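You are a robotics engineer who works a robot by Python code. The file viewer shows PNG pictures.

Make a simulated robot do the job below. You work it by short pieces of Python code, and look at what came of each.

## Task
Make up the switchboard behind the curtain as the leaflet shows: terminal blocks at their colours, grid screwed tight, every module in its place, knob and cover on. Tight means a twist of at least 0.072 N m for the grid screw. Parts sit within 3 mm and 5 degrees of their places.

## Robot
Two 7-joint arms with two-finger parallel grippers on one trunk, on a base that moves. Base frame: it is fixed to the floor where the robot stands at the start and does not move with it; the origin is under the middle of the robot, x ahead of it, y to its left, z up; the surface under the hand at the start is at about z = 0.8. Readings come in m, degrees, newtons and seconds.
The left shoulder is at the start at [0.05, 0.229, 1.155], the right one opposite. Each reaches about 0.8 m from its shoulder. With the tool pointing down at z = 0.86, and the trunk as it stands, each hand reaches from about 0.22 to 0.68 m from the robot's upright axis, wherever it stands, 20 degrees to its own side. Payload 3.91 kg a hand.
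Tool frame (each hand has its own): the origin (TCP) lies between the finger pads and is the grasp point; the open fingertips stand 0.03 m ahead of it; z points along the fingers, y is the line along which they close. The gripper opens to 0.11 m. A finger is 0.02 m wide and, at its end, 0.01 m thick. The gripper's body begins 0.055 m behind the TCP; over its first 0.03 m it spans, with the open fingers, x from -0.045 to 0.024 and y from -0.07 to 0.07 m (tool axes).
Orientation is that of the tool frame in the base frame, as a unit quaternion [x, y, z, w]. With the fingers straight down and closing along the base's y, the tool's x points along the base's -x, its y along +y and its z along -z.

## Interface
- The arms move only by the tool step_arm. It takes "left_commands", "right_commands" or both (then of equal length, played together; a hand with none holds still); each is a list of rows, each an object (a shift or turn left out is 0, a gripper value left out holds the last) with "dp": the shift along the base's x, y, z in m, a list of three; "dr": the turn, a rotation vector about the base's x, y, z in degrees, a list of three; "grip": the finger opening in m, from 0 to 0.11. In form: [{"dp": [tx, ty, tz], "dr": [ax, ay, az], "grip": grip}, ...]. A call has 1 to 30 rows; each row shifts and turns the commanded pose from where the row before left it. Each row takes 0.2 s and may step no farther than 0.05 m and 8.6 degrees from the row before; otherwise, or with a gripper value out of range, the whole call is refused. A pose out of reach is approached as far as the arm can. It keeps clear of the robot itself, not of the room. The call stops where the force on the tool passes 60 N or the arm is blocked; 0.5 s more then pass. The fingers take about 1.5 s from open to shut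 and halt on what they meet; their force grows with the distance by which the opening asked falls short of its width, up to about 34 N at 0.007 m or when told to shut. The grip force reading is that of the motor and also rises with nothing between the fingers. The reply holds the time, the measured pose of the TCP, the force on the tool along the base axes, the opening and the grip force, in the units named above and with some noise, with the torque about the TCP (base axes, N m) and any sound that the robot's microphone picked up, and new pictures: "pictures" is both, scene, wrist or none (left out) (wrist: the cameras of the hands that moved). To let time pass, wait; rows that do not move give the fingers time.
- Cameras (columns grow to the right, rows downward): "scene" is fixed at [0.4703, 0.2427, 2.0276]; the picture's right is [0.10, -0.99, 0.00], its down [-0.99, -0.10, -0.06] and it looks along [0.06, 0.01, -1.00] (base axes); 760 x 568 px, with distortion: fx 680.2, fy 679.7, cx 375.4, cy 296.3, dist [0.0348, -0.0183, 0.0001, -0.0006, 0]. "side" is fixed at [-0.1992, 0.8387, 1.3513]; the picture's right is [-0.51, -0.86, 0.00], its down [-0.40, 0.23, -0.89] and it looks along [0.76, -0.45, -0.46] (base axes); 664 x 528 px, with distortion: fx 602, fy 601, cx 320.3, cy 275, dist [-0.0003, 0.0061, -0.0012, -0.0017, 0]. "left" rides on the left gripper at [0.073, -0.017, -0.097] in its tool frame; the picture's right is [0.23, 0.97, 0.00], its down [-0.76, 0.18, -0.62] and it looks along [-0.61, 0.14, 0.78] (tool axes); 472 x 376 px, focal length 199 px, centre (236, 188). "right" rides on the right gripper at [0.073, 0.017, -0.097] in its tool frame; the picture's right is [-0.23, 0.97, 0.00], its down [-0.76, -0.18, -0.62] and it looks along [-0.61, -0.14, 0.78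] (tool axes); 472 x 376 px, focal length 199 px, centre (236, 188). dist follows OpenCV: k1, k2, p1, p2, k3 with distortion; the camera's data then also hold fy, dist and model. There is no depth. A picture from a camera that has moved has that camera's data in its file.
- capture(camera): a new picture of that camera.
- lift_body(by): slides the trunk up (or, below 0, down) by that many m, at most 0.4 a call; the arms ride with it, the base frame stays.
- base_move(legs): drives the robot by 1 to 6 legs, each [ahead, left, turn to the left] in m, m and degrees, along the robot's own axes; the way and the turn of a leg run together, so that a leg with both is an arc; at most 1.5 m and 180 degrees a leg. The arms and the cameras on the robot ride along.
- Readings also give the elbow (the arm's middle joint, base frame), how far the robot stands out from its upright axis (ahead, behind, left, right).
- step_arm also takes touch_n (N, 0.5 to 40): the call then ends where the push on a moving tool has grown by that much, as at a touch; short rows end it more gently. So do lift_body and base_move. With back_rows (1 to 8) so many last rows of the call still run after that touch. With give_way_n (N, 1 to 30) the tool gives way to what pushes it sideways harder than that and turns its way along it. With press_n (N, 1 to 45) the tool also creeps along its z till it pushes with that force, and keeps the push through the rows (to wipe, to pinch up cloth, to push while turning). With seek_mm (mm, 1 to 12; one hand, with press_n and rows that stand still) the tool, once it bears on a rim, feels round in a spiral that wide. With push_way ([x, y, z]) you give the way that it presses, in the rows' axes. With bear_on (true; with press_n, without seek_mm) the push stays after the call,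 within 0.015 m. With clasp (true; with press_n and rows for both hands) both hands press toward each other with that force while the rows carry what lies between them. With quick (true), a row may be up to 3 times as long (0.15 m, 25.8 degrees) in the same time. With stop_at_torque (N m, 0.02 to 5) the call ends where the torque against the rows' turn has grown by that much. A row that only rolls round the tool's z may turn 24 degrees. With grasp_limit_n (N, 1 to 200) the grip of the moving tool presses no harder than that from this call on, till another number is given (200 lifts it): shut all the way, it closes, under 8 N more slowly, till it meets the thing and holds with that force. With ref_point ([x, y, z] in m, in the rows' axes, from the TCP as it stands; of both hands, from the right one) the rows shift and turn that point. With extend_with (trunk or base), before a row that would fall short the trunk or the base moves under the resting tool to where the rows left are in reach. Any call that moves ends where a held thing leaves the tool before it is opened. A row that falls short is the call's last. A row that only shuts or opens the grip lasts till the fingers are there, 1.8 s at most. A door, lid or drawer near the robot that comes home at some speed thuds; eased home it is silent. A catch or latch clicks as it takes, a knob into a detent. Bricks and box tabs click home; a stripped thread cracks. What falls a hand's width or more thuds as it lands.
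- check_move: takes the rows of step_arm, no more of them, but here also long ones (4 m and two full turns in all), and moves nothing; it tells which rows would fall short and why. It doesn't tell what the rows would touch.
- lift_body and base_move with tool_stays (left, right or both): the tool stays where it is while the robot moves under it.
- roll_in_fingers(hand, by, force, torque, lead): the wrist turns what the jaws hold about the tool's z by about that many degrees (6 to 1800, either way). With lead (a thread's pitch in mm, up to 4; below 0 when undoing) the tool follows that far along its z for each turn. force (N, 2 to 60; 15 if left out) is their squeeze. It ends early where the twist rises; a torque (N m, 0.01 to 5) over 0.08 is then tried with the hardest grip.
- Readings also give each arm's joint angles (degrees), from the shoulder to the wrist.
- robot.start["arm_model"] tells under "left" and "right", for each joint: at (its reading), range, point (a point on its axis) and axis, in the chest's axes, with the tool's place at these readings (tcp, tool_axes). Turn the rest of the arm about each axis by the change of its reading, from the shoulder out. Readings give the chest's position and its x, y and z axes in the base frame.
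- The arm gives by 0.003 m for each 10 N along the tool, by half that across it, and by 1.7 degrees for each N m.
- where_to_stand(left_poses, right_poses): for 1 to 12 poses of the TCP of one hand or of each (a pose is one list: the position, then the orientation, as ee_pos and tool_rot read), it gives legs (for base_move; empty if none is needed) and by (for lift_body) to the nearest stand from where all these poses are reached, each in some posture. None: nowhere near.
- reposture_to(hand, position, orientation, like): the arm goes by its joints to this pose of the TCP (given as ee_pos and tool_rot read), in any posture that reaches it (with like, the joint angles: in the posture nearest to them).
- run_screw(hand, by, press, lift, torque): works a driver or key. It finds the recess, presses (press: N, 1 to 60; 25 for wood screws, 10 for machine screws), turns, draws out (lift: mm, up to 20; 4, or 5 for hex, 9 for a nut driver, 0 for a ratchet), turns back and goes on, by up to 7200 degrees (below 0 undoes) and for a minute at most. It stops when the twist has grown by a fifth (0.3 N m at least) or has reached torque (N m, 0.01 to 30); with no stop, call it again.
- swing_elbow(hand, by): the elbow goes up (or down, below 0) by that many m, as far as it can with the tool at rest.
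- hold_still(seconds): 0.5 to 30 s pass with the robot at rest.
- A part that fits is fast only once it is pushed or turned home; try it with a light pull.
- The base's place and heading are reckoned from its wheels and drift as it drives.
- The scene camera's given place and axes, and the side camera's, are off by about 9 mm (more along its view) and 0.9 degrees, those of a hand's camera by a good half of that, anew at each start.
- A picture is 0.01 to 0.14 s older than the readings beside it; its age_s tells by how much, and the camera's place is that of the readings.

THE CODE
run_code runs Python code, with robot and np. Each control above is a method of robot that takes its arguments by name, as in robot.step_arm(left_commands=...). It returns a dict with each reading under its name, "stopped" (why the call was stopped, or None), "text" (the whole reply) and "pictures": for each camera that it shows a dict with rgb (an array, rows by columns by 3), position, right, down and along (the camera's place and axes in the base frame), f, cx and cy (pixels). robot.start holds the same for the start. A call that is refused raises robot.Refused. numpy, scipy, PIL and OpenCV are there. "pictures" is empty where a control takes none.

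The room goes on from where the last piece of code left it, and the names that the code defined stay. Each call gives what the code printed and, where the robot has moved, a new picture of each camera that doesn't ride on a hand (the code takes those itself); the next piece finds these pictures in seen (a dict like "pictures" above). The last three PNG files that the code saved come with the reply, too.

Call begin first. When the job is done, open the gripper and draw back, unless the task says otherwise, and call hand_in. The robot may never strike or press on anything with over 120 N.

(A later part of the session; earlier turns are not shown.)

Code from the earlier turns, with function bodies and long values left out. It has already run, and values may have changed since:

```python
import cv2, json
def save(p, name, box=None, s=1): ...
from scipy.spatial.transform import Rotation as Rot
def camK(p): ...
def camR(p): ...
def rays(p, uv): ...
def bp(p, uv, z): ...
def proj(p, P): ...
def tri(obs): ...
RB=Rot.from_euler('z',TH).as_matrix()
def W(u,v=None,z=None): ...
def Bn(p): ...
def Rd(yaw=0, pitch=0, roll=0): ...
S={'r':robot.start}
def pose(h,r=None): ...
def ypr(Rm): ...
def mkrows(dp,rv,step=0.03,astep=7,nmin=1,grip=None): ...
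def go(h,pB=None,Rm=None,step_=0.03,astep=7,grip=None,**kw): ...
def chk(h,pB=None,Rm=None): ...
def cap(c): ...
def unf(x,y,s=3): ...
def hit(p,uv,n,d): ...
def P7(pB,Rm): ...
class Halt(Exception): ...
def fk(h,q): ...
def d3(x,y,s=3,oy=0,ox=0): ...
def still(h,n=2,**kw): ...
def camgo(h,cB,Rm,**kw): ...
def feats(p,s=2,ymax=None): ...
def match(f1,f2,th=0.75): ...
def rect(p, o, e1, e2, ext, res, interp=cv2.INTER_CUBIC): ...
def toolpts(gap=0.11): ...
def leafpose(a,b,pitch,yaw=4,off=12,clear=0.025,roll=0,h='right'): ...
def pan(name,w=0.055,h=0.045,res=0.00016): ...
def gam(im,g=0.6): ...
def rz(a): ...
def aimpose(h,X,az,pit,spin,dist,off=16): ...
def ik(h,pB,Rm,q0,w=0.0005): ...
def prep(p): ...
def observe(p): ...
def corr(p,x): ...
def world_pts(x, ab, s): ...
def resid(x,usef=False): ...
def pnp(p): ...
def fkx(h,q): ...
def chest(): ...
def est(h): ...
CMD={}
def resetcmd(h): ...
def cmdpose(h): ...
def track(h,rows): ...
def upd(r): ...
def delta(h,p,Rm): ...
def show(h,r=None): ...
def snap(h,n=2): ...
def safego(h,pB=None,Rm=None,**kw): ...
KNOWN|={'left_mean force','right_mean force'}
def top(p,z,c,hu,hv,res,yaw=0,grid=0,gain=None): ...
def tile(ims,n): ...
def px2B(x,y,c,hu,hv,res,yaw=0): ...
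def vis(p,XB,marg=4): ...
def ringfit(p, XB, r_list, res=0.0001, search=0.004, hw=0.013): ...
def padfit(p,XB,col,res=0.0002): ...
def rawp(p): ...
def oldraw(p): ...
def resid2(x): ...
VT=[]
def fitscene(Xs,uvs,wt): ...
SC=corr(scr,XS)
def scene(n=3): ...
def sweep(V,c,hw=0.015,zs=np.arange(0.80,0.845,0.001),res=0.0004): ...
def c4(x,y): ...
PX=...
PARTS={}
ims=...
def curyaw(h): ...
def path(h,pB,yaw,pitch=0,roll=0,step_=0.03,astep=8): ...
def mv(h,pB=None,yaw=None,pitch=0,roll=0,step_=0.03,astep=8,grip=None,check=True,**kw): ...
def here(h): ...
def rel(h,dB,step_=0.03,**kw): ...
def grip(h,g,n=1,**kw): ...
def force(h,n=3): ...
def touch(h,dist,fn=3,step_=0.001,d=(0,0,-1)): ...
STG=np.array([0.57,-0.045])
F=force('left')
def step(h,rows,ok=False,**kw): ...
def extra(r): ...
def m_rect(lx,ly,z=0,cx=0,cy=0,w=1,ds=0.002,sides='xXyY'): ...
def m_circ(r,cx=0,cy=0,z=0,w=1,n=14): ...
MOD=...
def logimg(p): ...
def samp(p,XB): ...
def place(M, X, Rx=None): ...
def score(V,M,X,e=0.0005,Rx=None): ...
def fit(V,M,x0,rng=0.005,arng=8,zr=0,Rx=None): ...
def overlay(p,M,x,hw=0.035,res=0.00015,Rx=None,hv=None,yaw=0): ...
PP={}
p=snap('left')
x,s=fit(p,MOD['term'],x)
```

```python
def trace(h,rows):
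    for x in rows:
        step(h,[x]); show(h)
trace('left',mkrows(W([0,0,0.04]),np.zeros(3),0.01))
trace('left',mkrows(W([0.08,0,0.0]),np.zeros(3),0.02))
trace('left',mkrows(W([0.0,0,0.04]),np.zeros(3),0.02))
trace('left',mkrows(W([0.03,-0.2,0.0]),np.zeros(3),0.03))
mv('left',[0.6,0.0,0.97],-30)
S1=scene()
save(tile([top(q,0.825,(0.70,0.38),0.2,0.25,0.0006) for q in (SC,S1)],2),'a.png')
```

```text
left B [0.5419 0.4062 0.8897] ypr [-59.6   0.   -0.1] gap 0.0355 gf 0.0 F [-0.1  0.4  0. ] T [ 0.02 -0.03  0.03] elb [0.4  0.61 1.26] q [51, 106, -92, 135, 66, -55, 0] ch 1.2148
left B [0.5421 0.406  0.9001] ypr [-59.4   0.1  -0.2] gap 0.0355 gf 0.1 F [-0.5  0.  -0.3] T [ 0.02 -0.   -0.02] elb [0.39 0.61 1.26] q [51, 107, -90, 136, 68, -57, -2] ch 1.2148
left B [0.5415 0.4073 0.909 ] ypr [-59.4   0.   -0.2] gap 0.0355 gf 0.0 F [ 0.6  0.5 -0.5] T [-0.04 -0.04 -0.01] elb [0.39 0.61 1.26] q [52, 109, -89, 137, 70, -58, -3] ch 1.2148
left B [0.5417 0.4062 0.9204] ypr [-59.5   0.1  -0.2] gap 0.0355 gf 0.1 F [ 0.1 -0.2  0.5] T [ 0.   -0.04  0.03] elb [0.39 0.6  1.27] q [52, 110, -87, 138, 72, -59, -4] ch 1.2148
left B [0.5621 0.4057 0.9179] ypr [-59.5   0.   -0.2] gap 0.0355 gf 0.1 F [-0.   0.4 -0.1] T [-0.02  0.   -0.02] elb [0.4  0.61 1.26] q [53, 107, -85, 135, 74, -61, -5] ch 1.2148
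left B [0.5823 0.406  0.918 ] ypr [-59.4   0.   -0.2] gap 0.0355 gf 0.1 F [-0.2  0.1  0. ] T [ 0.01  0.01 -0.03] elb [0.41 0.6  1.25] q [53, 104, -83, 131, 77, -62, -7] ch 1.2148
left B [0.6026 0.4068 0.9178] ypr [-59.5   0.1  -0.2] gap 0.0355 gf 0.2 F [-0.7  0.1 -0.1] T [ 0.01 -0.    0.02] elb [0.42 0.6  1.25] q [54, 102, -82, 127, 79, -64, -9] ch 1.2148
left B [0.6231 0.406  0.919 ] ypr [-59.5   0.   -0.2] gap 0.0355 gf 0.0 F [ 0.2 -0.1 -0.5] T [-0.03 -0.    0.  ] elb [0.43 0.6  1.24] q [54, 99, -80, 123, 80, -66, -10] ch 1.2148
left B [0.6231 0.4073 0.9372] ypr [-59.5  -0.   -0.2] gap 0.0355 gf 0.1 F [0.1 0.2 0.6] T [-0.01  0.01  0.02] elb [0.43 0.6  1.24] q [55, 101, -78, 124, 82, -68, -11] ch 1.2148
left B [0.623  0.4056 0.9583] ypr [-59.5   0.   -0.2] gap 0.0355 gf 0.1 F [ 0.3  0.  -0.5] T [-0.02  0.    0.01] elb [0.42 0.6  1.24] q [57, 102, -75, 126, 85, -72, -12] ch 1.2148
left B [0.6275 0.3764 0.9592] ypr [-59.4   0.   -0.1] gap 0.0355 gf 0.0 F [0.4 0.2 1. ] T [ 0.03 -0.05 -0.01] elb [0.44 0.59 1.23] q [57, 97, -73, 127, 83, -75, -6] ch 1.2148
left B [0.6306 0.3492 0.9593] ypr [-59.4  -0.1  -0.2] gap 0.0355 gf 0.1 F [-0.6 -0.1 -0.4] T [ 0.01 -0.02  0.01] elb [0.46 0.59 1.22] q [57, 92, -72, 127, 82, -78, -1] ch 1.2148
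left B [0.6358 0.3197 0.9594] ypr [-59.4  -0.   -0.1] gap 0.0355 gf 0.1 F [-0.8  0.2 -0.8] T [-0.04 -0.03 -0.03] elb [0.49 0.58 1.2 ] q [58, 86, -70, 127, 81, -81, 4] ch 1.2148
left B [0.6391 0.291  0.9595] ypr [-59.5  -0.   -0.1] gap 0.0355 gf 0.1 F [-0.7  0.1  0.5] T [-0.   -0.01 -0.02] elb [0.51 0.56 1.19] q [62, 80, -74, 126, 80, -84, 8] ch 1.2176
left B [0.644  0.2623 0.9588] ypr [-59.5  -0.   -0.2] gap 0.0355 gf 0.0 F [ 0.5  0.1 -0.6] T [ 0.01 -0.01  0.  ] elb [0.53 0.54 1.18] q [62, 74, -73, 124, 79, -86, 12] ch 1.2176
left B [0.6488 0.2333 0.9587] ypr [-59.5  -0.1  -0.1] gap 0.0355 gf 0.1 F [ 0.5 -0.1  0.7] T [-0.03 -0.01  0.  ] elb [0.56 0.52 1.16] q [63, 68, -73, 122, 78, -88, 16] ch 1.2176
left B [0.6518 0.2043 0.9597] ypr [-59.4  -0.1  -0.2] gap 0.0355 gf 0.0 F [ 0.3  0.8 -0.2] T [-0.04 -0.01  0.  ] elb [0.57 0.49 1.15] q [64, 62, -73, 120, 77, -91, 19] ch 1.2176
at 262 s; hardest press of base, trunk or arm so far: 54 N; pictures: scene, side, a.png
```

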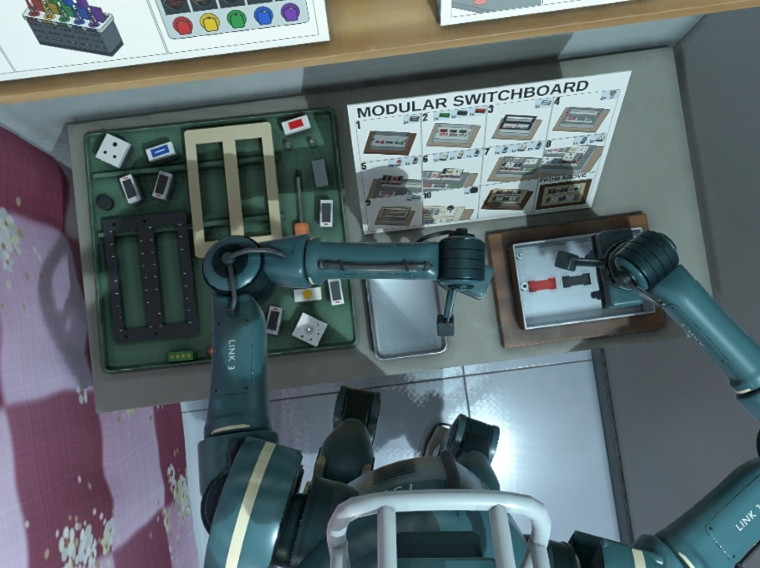

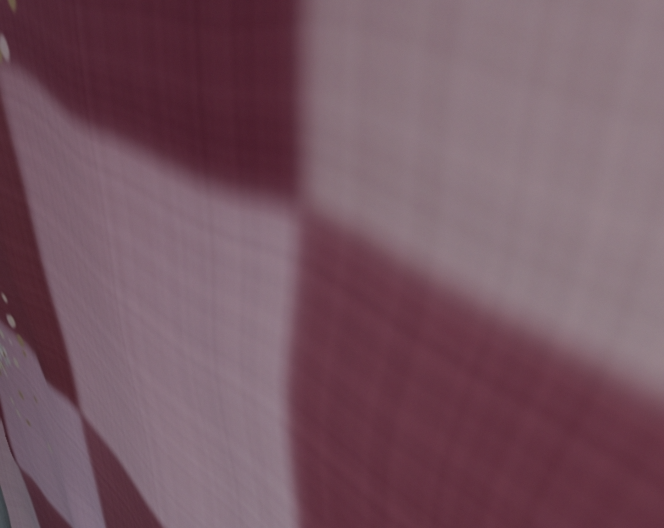

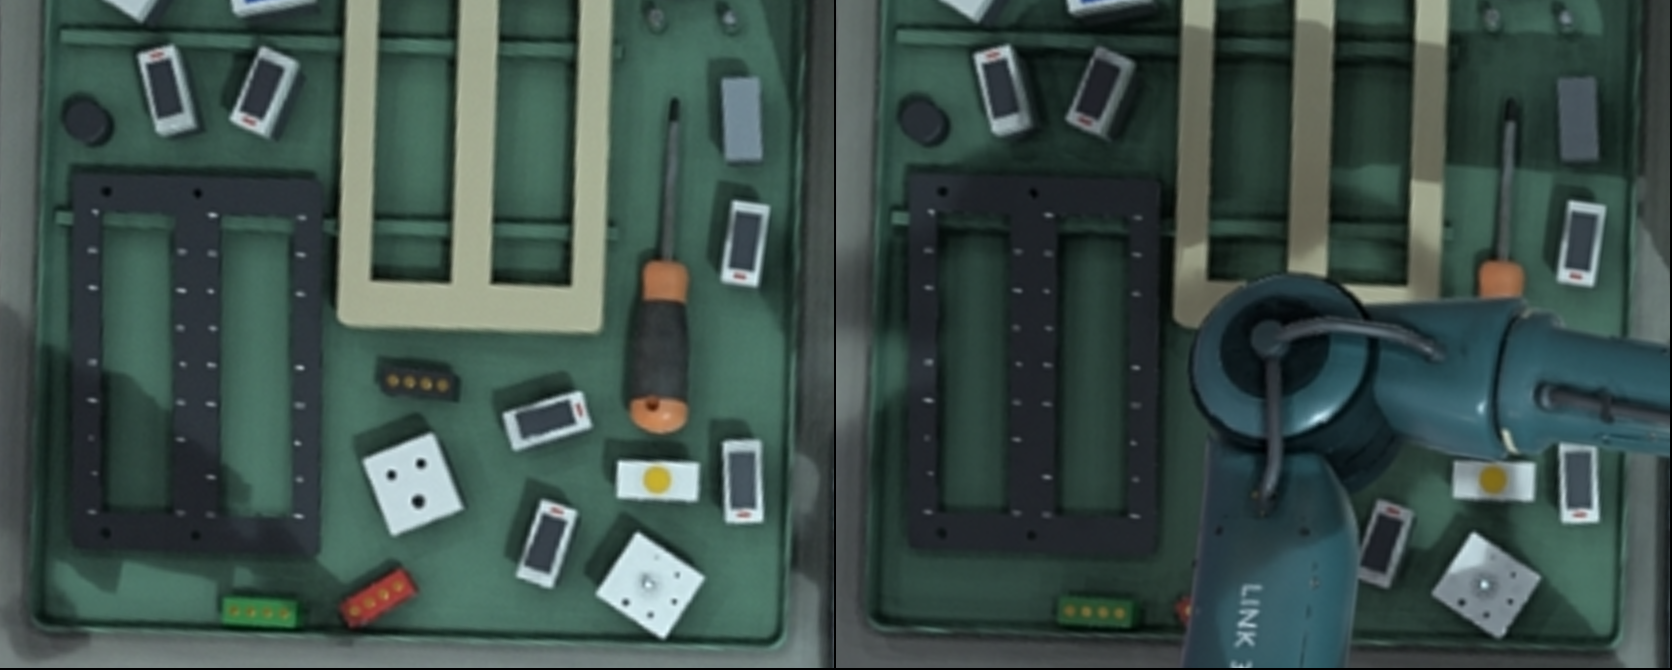

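```python
mv('left',[0.62,0.27,0.95],-50); mv('left',[0.56,0.39,0.94],-59.5,step_=0.015); mv('left',[0.56,0.39,0.90],-59.5,step_=0.02,grip=0.08); still('left'); show('left')
p=snap('left',3); PL1=p
ims=[top(p,0.8245,(0.56,0.39),0.06,0.06,0.0002,grid=0.01,gain=0.7),top(p,0.836,(0.58,0.36),0.06,0.06,0.0002,grid=0.01,gain=0.7)]
save(tile(ims,2),'a.png')
ims=[]
for k,i,a in (('yellow',0,89),('swF',0,-17),('swF',1,-17),('reg',0,146),('sock2',2,200),('sock2',3,200),('swC',8,175),('grey',8,1)):
    c=PARTS[k] if k!='reg' else Bn(bp(SC,c4(*PX[k]),0.836))
    ims.append(top(VT[i],0.836,c,0.035,0.035,0.00018,yaw=a,grid=0.01,gain=0.8))
save(tile(ims,4),'b.png')
```

```text
left B [0.559  0.3906 0.9021] ypr [-60.    0.1   0.1] gap 0.0798 gf 0.0 F [-0.1 -0.4 -0.5] T [-0.01 -0.04  0.  ] elb [0.42 0.6  1.25] q [49, 103, -84, 135, 70, -60, 0] ch 1.2142
at 269 s; hardest press of base, trunk or arm so far: 54 N; pictures: scene, side, a.png, b.png
```

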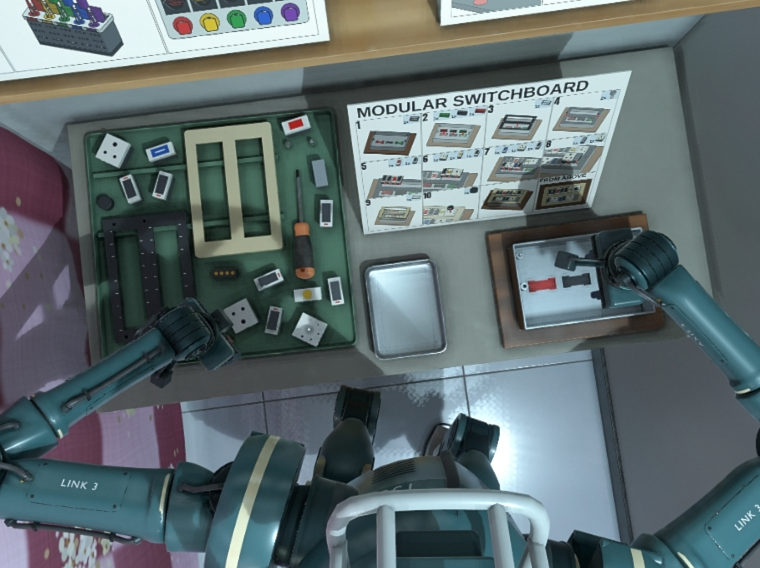

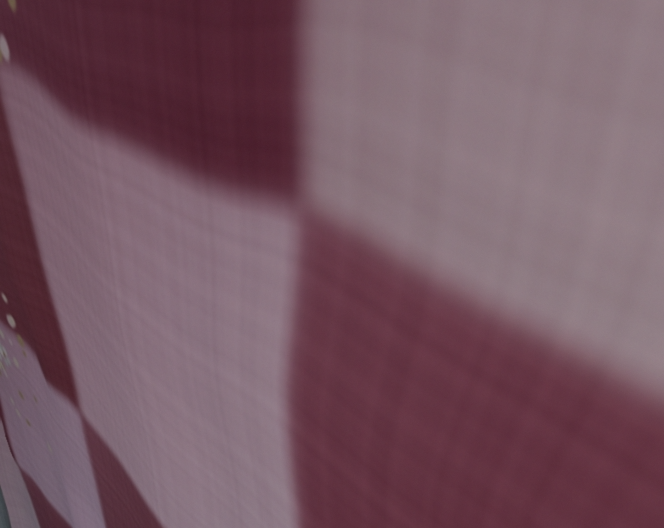

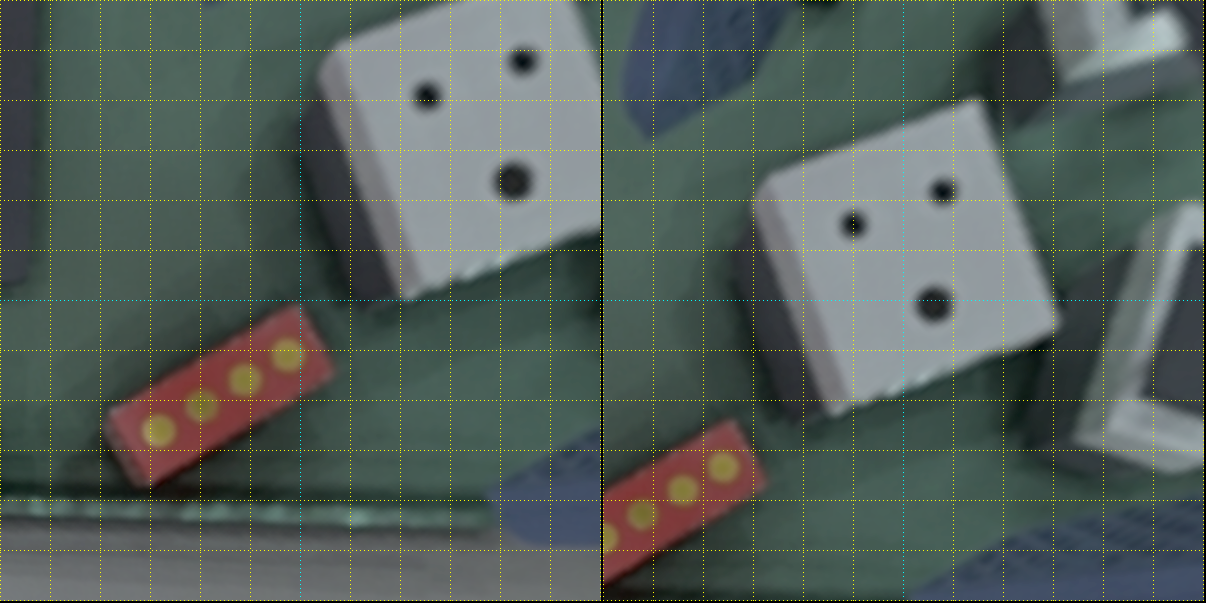

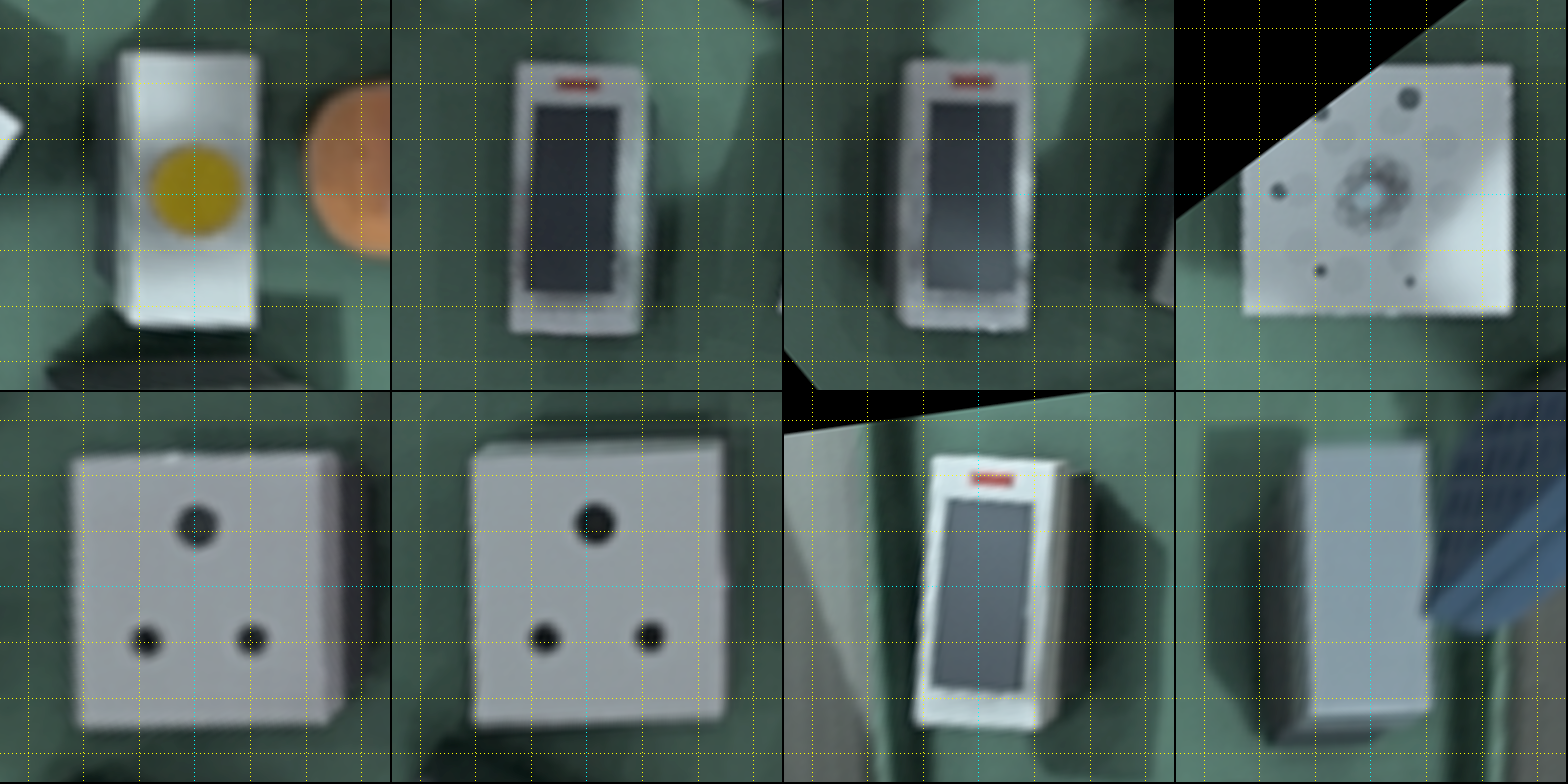

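```python
LM,WM=0.048,0.0222
MOD['switch']=np.array(m_rect(LM,WM)+m_rect(0.034,0.0155,0.002,w=0.3)+m_rect(0.002,0.0075,0,0.0205,w=1,ds=0.001))
MOD['socket']=np.array(m_rect(LM,0.0447,w=0.7)+m_circ(0.0037,0.011,0,w=2)+m_circ(0.0027,-0.0095,0.0095,w=2)+m_circ(0.0027,-0.0095,-0.0095,w=2))
MOD['yellow']=np.array(m_rect(LM,WM)+m_circ(0.008,0,0,0.001,1,24))
MOD['grey']=np.array(m_rect(LM,WM))
MOD['red']=np.array(m_rect(LM,WM)+m_rect(0.026,0.014,0.001))
MOD['blue']=np.array(m_rect(LM,WM)+m_rect(0.032,0.016,0.0005))
MOD['reg']=np.array(m_rect(LM,0.0447)+sum([m_circ(r,0.0165*np.cos(np.radians(a)),0.0165*np.sin(np.radians(a)),w=1,n=8) for a,r in ((115,0.001),(57,0.0012),(0,0.0015),(-57,0.0018),(-115,0.002))],[]))
def dirv(a): return np.array([np.cos(np.radians(a)),np.sin(np.radians(a))])
def off(x,ox=0,oy=0): return x[:2]+ox*dirv(x[3])+oy*dirv(x[3]+90)
def setgap(h,g):
    if abs(S['r'][h+'_finger_gap']-g)>0.0012: grip(h,g,0)
def descend(h,z,fn=3,fast=0.012):
    p=here(h); d=p[2]-z
    if d>fast: rel(h,[0,0,-(d-fast)],0.005,touch_n=fn)
    rel(h,[0,0,z-here(h)[2]],0.002,touch_n=fn)
def close(h,F=15,w=None):
    r=grip(h,0,2,grasp_limit_n=F); g=r[h+'_finger_gap']; print('closed gap',g,'gf',r[h+'_gripper_force'],'F',np.round(Bn(r[h+'_mean force']),1))
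    if w is not None and not(w-0.0045<g<w+0.002): raise Halt('gap %f'%g)
    return g
def putdown(h,zc,op,fn=2.5,lift=0.09):
    # zc: expected TCP height at contact
    rel(h,[0,0,zc+0.012-here(h)[2]],0.015); rel(h,[0,0,-0.008],0.003,touch_n=fn)
    st=touch(h,0.009,fn,0.0008); z=est(h)[0][2]; print('put down at',round(z,4),'expected',round(zc,4),'touch',bool(st))
    if not st: raise Halt('no touch')
    grip(h,op,1); rel(h,[0,0,0.015],0.005); rel(h,[0,0,lift-0.015],0.025); return z
x,s=fit(PL1,MOD['term'],PP['tred']); print(x,s); x[2]=0.8235
g=off(x,0,-0.009); mv('left',[*g,0.875],x[3]-90,step_=0.01,grip=0.023); setgap('left',0.023); still('left')
p=snap('left'); x2,s=fit(p,MOD['term'],x); print(x2,s,p['tcp']@RB-here('left'))
assert np.linalg.norm(x2[:2]-x[:2])<0.002
descend('left',0.840); show('left'); close('left',15,0.016)
rel('left',[0,0,0.02],0.005); rel('left',[0,0,0.06],0.02); p=snap('left'); show('left')
save(p,'a.png',(100,60,372,240),4)
```

```text
[ 0.5414  0.4054  0.8245 30.5   ] 1.2418139430514552
[ 0.5418  0.4055  0.8235 30.8   ] 1.069540255425269 [-0.0011  0.0002  0.0007]
left B [0.5455 0.3979 0.8411] ypr [-60.    0.1   0.1] gap 0.0224 gf 0.1 F [ 0.9 -0.3 -0.1] T [-0.01  0.02  0.02] elb [0.44 0.59 1.23] q [43, 98, -92, 130, 58, -50, 6] ch 1.2142
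closed gap 0.0151 gf 12.3 F [-0.1  0.1 -0.1]
left B [0.544  0.3975 0.9202] ypr [-59.9   0.1   0.1] gap 0.0151 gf 13.3 F [ 0.3  0.7 -0.1] T [ 0.01 -0.01  0.02] elb [0.39 0.61 1.27] q [52, 108, -86, 139, 72, -60, -2] ch 1.2158
at 277 s; hardest press of base, trunk or arm so far: 54 N; pictures: scene, side, a.png
```

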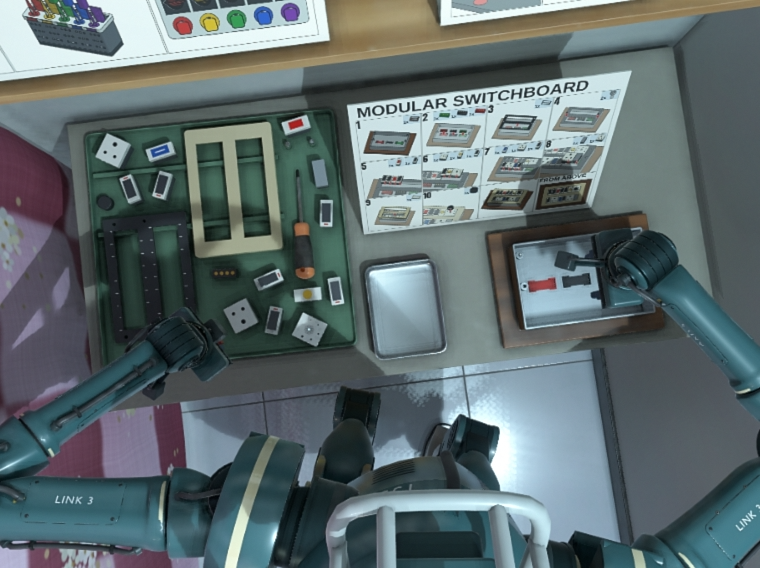

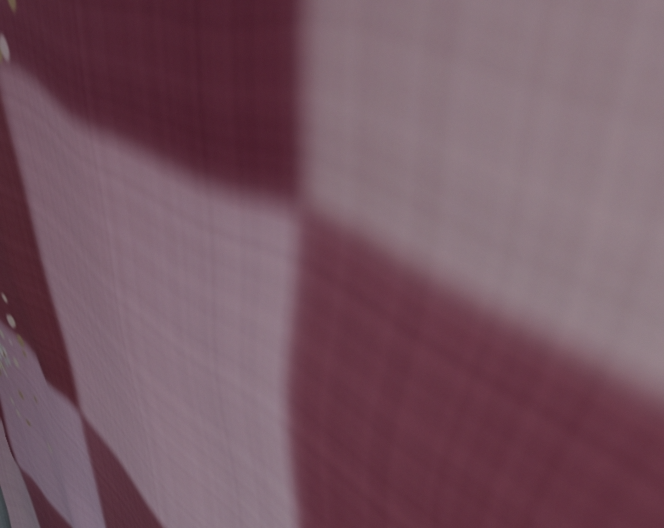

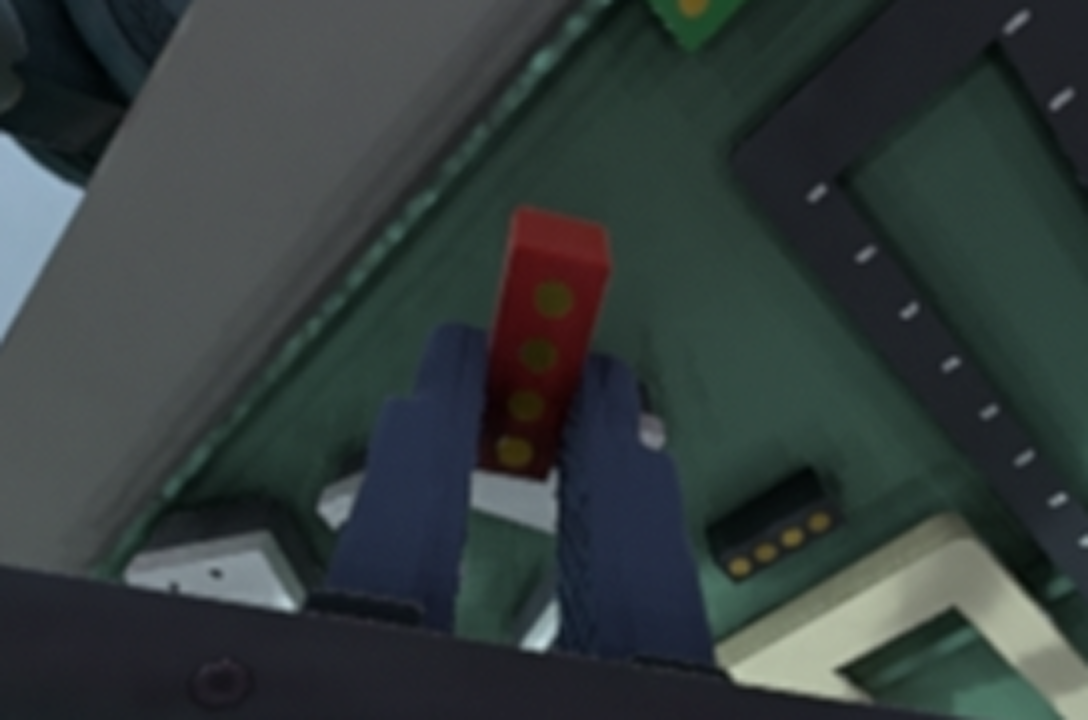

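```python
RPARK=[0.57,-0.27,0.97]
mv('right',RPARK,-90)
mv('left',[0.6,0.3,0.93],-70,step_=0.02); mv('left',[STG[0],STG[1]-0.009,0.92],-90)
zc=putdown('left',0.837,0.03)
mv('left',[0.64,0.25,0.94],-90); mv('left',[0.67,0.38,0.93],-95)
mv('right',[*STG,0.95],-90,grip=0.03); mv('right',[*STG,0.87],-90); still('right')
p=snap('right'); x,s=fit(p,MOD['term'],[*STG,0.82,0]); print(x,s, Bn(p['tcp'])-here('right'))
x3,s=fit(p,MOD['term'],x,zr=0.003); print(x3,s)
save(tile([overlay(p,MOD['term'],x),cv2.resize(p['rgb'][:240],None,fx=2,fy=2)],2),'a.png')
```

```text
>> stopped in row 12 (left hand): touch
put down at 0.8363 expected 0.837 touch True
[ 0.5706 -0.0458  0.82   -0.7   ] 1.263888348612869 [ 0.0014 -0.0014  0.0001]
[ 0.5703 -0.0468  0.8181 -0.7   ] 1.2861259511688299
at 298 s; hardest press of base, trunk or arm so far: 54 N; pictures: scene, side, a.png
```

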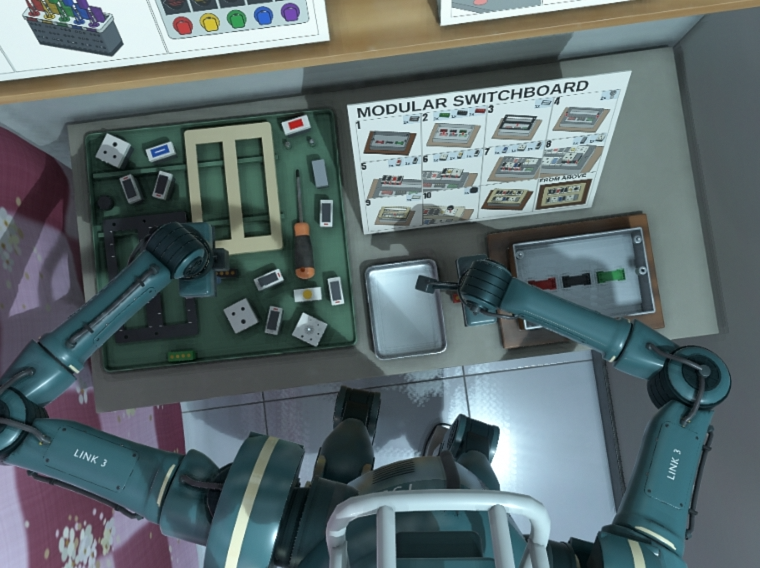

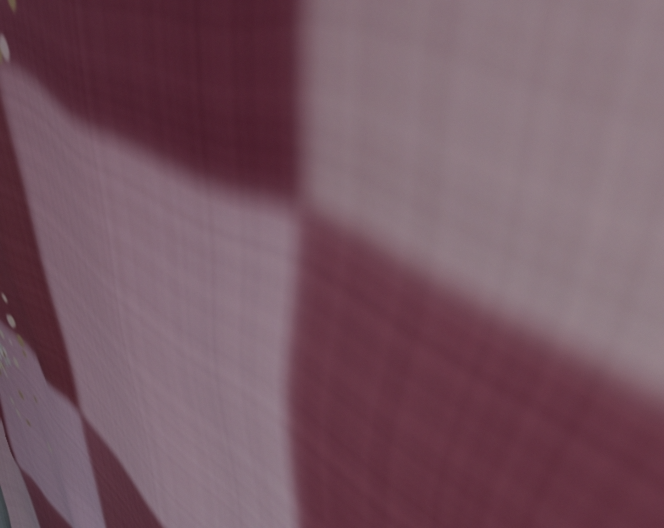

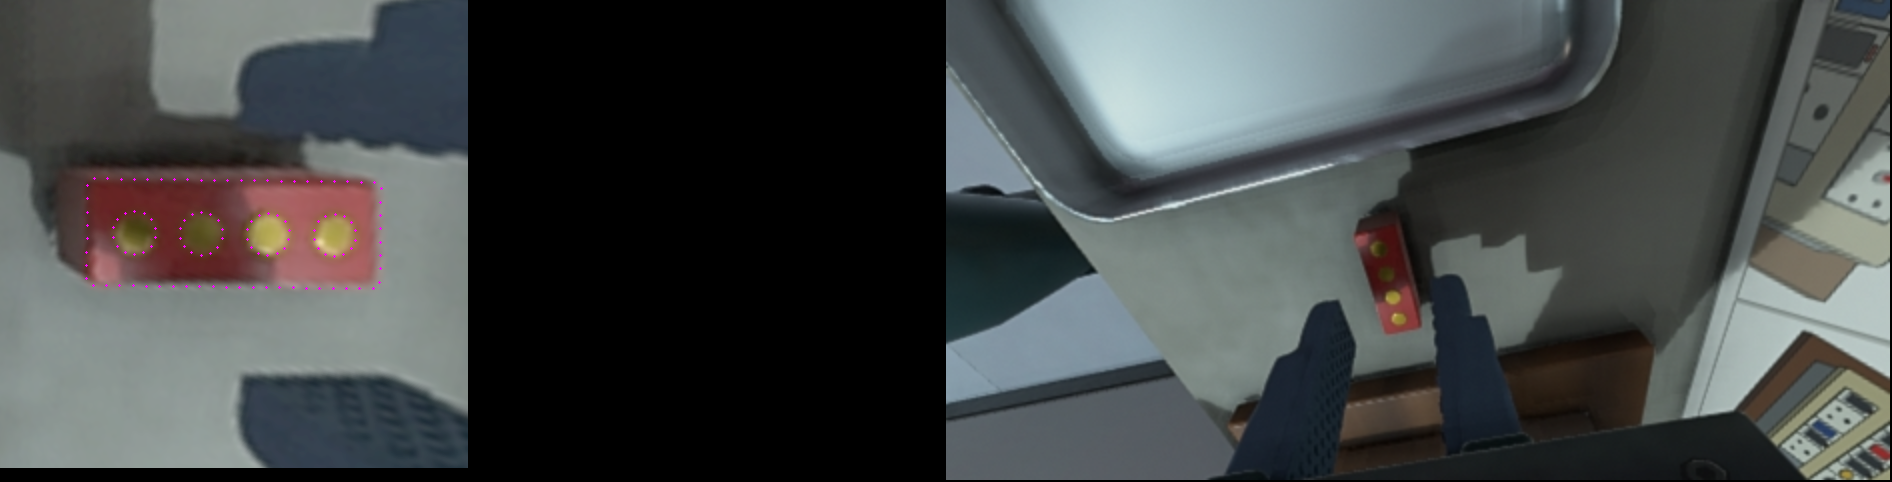

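```python
V=[p]
mv('right',[*STG,0.89],-180); still('right'); V.append(snap('right'))
mv('right',[*STG,0.89],-270); mv('right',[*STG,0.87],-270); still('right'); V.append(snap('right'))
mv('right',[*STG,0.89],-270); mv('right',[*STG,0.89],-90); mv('right',[*STG,0.87],-90); still('right'); V.append(snap('right'))
MD=np.array(sum([m_circ(0.003,0,y,0,1.5) for y in (-0.015,-0.005,0.005,0.015)],[]))
for z in (0.818,0.820):
    for q in V: print(z,fit(q,MD,[x[0],x[1],z,x[3]],0.003,2), Bn(q['tcp']-q['cmd'][0]))
print(fit(V,MD,x,0.002,2,0.003)); xr,s=fit(V,MOD['term'],x,0.002,2,0.003); print(xr,s)
save(tile([overlay(q,MOD['term'],xr,0.03,0.0001) for q in V],2),'a.png')
```

```text
0.818 (array([ 0.5701, -0.0469,  0.818 , -0.4   ]), np.float64(1.3516821946416582)) [ 0.0014 -0.0014  0.0001]
0.818 (array([ 0.5694, -0.0458,  0.818 ,  0.1   ]), np.float64(1.7862541675567627)) [-0.001  -0.0007 -0.0007]
0.818 (array([ 0.5705, -0.0451,  0.818 , -1.2   ]), np.float64(1.2571387205805098)) [ 0.0004 -0.0005  0.0013]
0.818 (array([ 0.5698, -0.0466,  0.818 , -0.5   ]), np.float64(1.28690954297781)) [-0.0012 -0.0016 -0.    ]
0.82 (array([ 0.5704, -0.046 ,  0.82  , -0.4   ]), np.float64(1.3578100364123071)) [ 0.0014 -0.0014  0.0001]
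0.82 (array([ 0.5702, -0.046 ,  0.82  ,  0.1   ]), np.float64(1.783891648054123)) [-0.001  -0.0007 -0.0007]
0.82 (array([ 0.5702, -0.046 ,  0.82  , -0.6   ]), np.float64(1.2782148431454385)) [ 0.0004 -0.0005  0.0013]
0.82 (array([ 0.5702, -0.0456,  0.82  , -0.8   ]), np.float64(1.2884513171655791)) [-0.0012 -0.0016 -0.    ]
(array([ 0.5702, -0.046 ,  0.8198, -0.3   ]), np.float64(1.4099912366696767))
[ 0.5703 -0.0459  0.8195 -0.5   ] 1.3375092428504374
at 312 s; hardest press of base, trunk or arm so far: 54 N; pictures: scene, side, a.png
```

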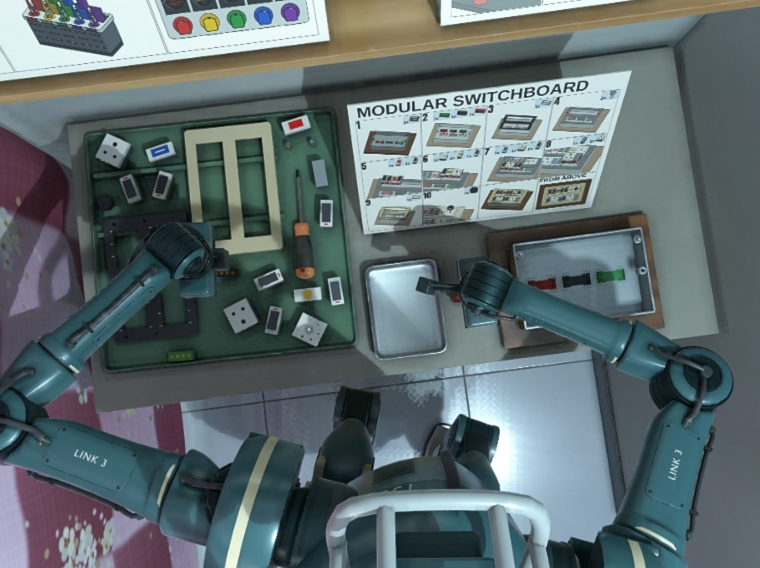

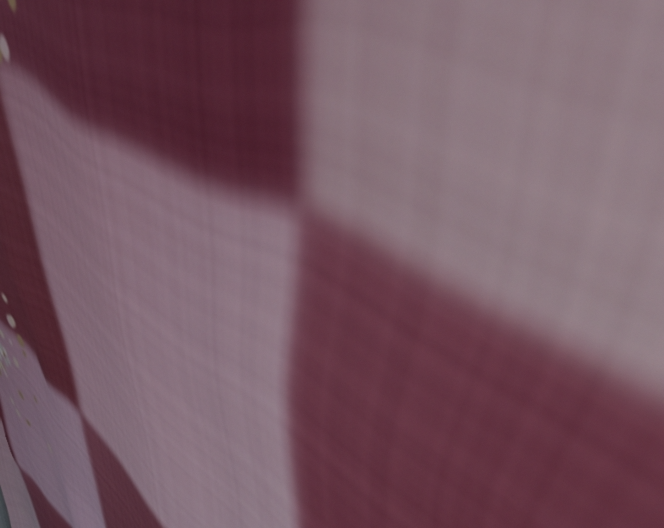

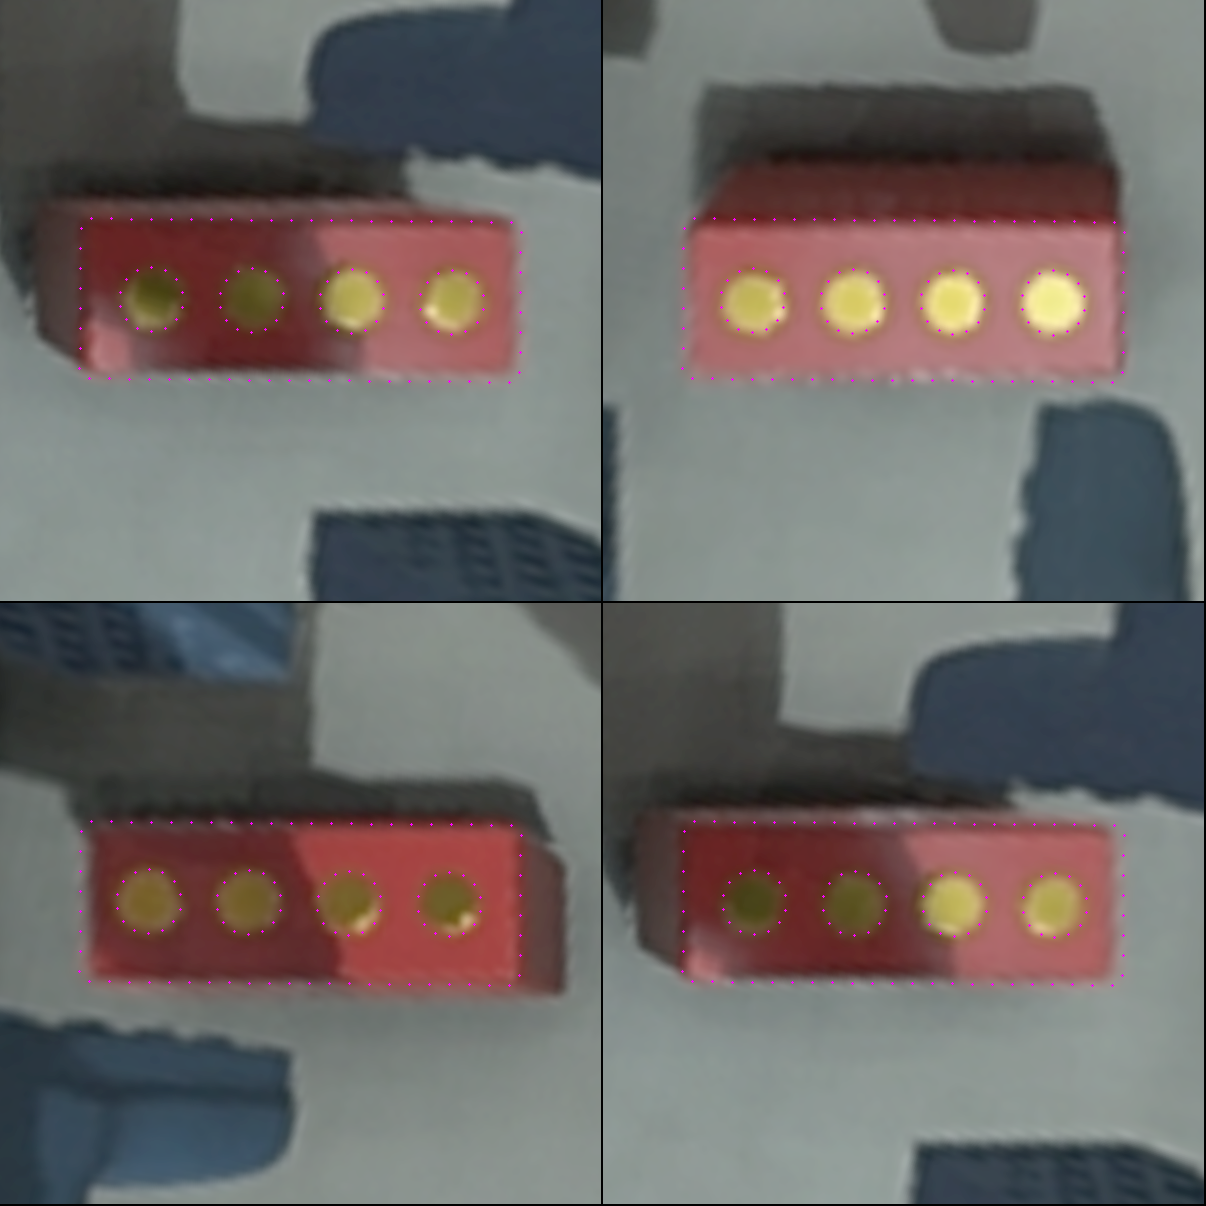

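```python
MOD['term']=np.array(m_rect(0.0156,0.0435,-0.0005,w=0.4)+sum([m_circ(0.003,0,y,0,1.5) for y in (-0.015,-0.005,0.005,0.015)],[]))
def inhand(p,x):
    Rt=RB.T@p['Rt']; return Rt.T@(x[:3]-Bn(p['tcp'])), (x[3]-ypr(p['Rt'])[0]+180)%360-180
def partnow(p,IH):
    return np.r_[Bn(p['tcp']+p['Rt']@IH[0]),(ypr(p['Rt'])[0]+IH[1]+180)%360-180]
def nudge(h,dB,dyaw=0):
    # reach a small shift by way of a lift, so that it is not lost in the dead band
    d=W(np.r_[dB[:2],0]); up=np.array([0,0,0.003])
    return step(h,[{'dp':(d+up).tolist(),'dr':[0,0,float(dyaw)]},{'dp':(-up/2).tolist()},{'dp':(-up/2).tolist()},{'dp':[0,0,0]},{'dp':[0,0,0]}])
def align(h,IH,tgt,tol=0.0005,n=4,atol=0.6):
    for i in range(n+1):
        p=snap(h,1); x=partnow(p,IH); e=np.array(tgt[:2])-x[:2]; ea=(tgt[2]-x[3]+180)%360-180
        print(' align err mm',np.round(e*1e3,2),'deg',round(ea,2),'z',round(x[2],4),'tilt',np.round(ypr(p['Rt'])[1:],2))
        if (np.linalg.norm(e)<tol and abs(ea)<atol) or i==n: return p
        nudge(h,e*0.85,ea*0.8 if abs(ea)>atol/2 else 0)
xr,s=fit(V,MOD['term'],[*xr[:2],0.820,xr[3]],0.002,2)
mv('right',[xr[0],xr[1],0.86],xr[3]-90,step_=0.01); setgap('right',0.026)
descend('right',0.837); close('right',30,0.0156)
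p=snap('right',3); x,s=fit(p,MOD['term'],xr,0.002,2); IH=inhand(p,x); print(x,s,IH)
rel('right',[0,0,0.02],0.005); rel('right',[0,0,0.07],0.02); still('right')
p=snap('right',3); x,s=fit(p,MOD['term'],partnow(p,IH),0.002,2); IH=inhand(p,x); print(x,s,IH)
SEAT={'tred':[0.5732,-0.1833,-0.25],'tblack':[0.5729,-0.2462,-0.25],'tgreen':[0.5727,-0.3091,-0.25]}
def carry(h,IH,tgt,z,yaw=None,**kw):
    y=tgt[2]-IH[1]; y=y+360*np.round(((curyaw(h) if yaw is None else yaw)-y)/360)
    o=Bn(Rd(y)@IH[0]); return mv(h,[tgt[0]-o[0],tgt[1]-o[1],z],y,**kw)
carry('right',IH,SEAT['tred'],0.927); descend('right',0.868,fast=0.004); still('right')
p=align('right',IH,SEAT['tred']); p=snap('right',3)
save(tile([top(p,0.821,SEAT['tred'],0.03,0.1,0.00015,grid=0.01,gain=0.7),cv2.resize(p['rgb'][:240],None,fx=2.8,fy=2.8)],1),'a.png')
```

```text
closed gap 0.0148 gf 30.2 F [ 0.  -0.  -0.1]
[ 0.5696 -0.0458  0.82   -1.8   ] 1.1441658259670537 (array([0.0011, 0.0002, 0.0165]), np.float64(88.67867934912363))
[ 0.5703 -0.0463  0.9104 -1.7451] 1.1737883993445482 (array([0.0011, 0.0002, 0.0165]), np.float64(88.67867934912363))
 align err mm [-0.34  0.07] deg -0.06 z 0.8523 tilt [0.15 0.26]
at 325 s; hardest press of base, trunk or arm so far: 54 N; pictures: scene, side, a.png
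```

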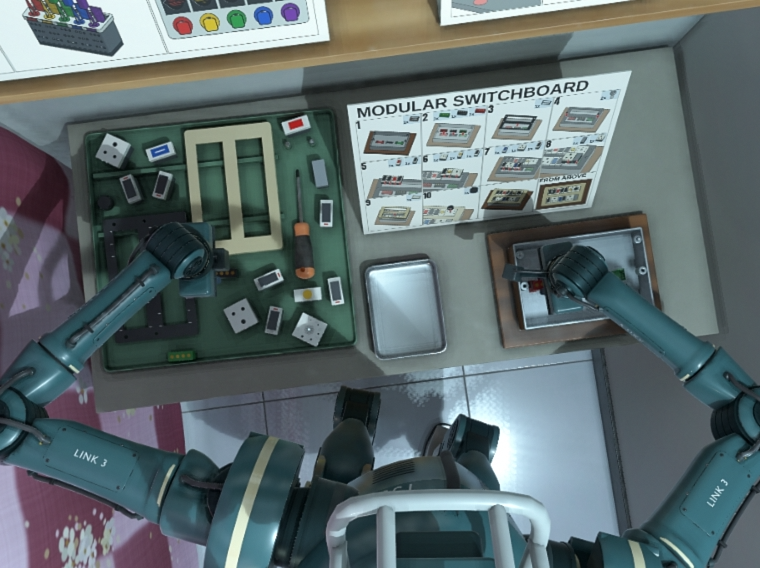

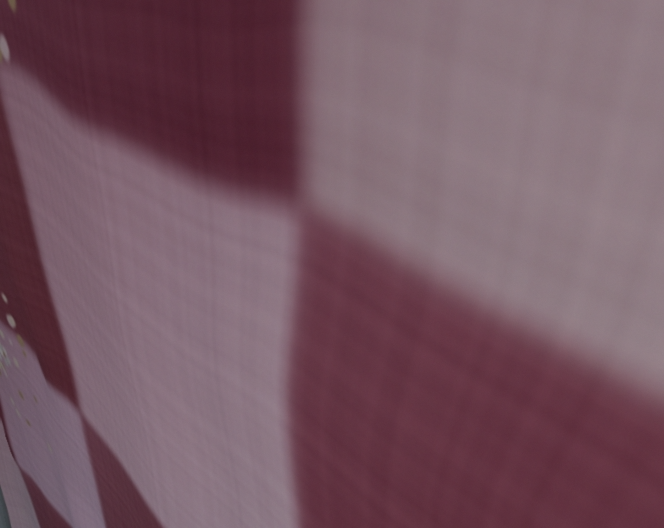

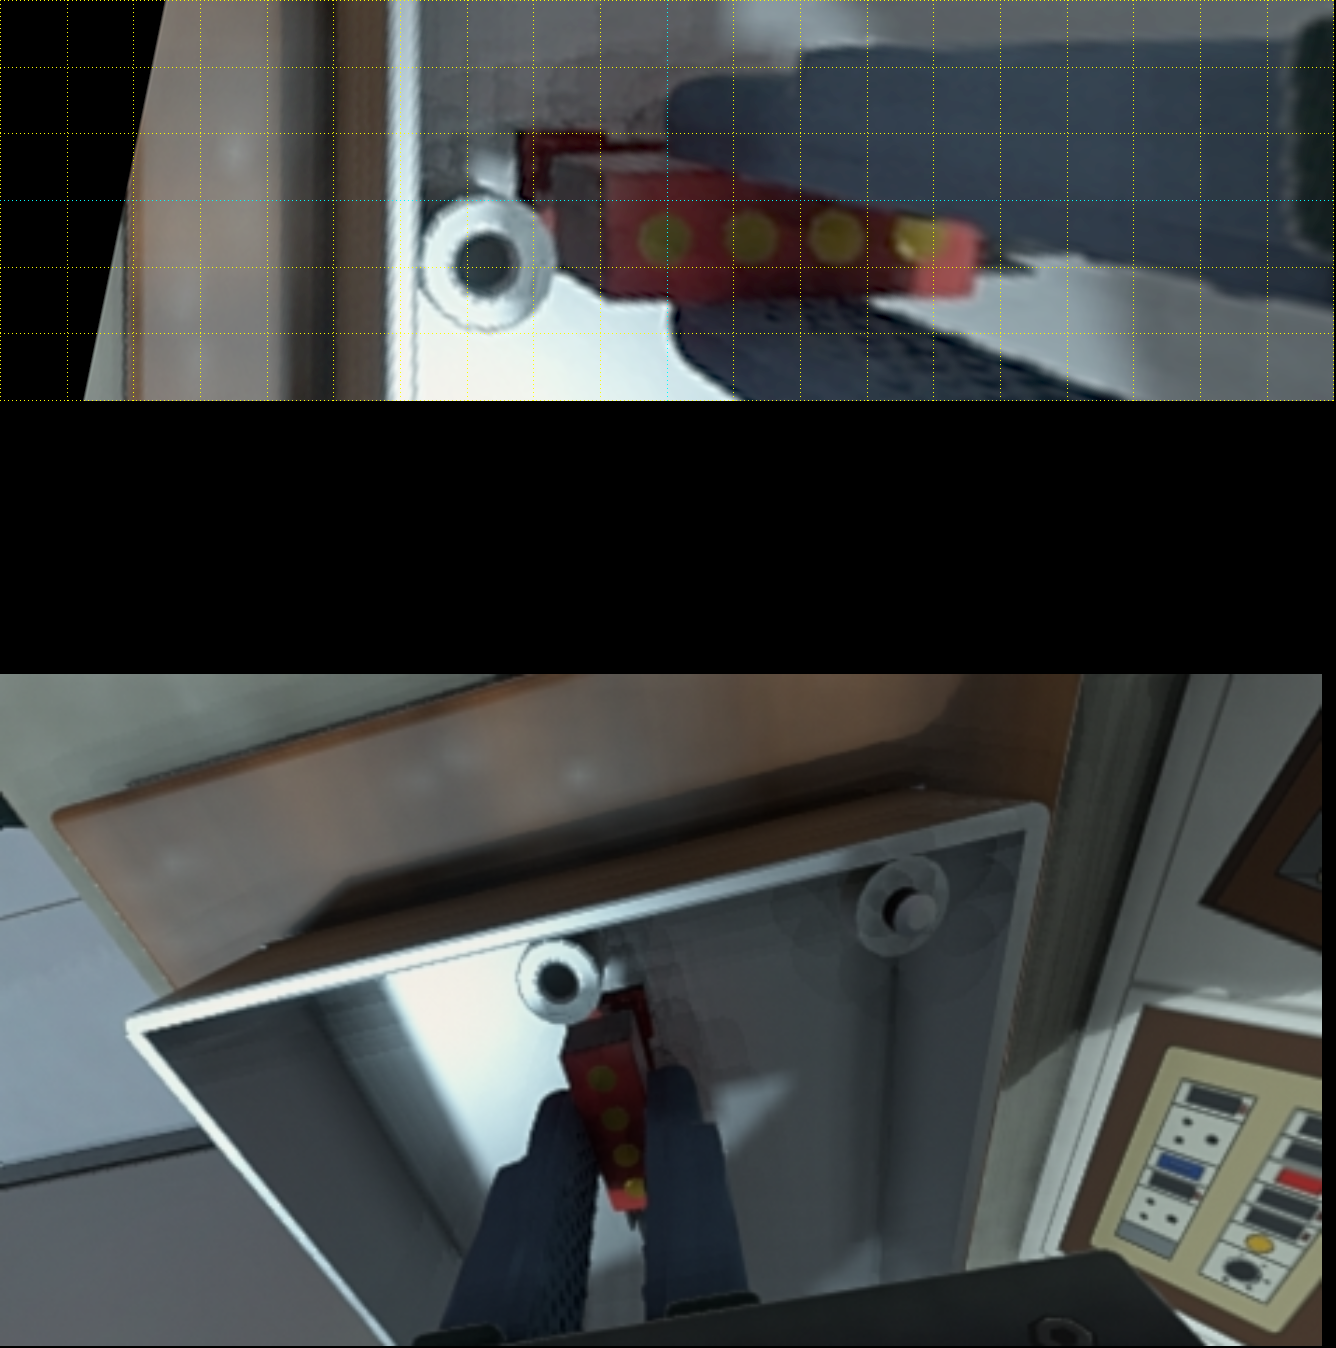

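```python
IH=(IH[0],89.6)
rel('right',[0,0,-0.005],0.002,touch_n=3); p=align('right',IH,SEAT['tred'],atol=0.4)
st=touch('right',0.014,2.5,0.0006); F=force('right'); show('right'); p=snap('right',3); print(st,F,partnow(p,IH))
save(tile([top(p,0.821,SEAT['tred'],0.03,0.07,0.00012,grid=0.01,gain=0.6)],1),'a.png')
```

```text
align err mm [ 0.85 -0.15] deg -1.01 z 0.8465 tilt [0.14 0.26]
 align err mm [-0.4  -0.34] deg -0.23 z 0.8451 tilt [0.12 0.24]
 align err mm [0.16 1.27] deg -0.25 z 0.8467 tilt [0.18 0.24]
 align err mm [-1.45 -0.39] deg 0.26 z 0.8463 tilt [0.09 0.27]
 align err mm [-0.37 -0.47] deg -0.28 z 0.8467 tilt [0.1  0.23]
   >> stopped in row 7 (right hand): touch
right B [ 0.5722 -0.1845  0.8599] ypr [-89.6   0.1   0.3] gap 0.0148 gf 30.3 F [ 2.  -0.3 -0.6] T [-0.01 -0.01 -0.01] elb [ 0.34 -0.36  1.12] q [70, 33, -93, 93, -108, 77, -50] ch 1.2163
stopped in row 7 (right hand): the force on the tool changed by as much as was asked; the commanded pose now lies on the row's line, as far along as the tool got [1.1168 0.387  0.44  ] [ 0.5727 -0.1833  0.8433 -0.0242]
at 333 s; hardest press of base, trunk or arm so far: 54 N; pictures: scene, side, a.png
```

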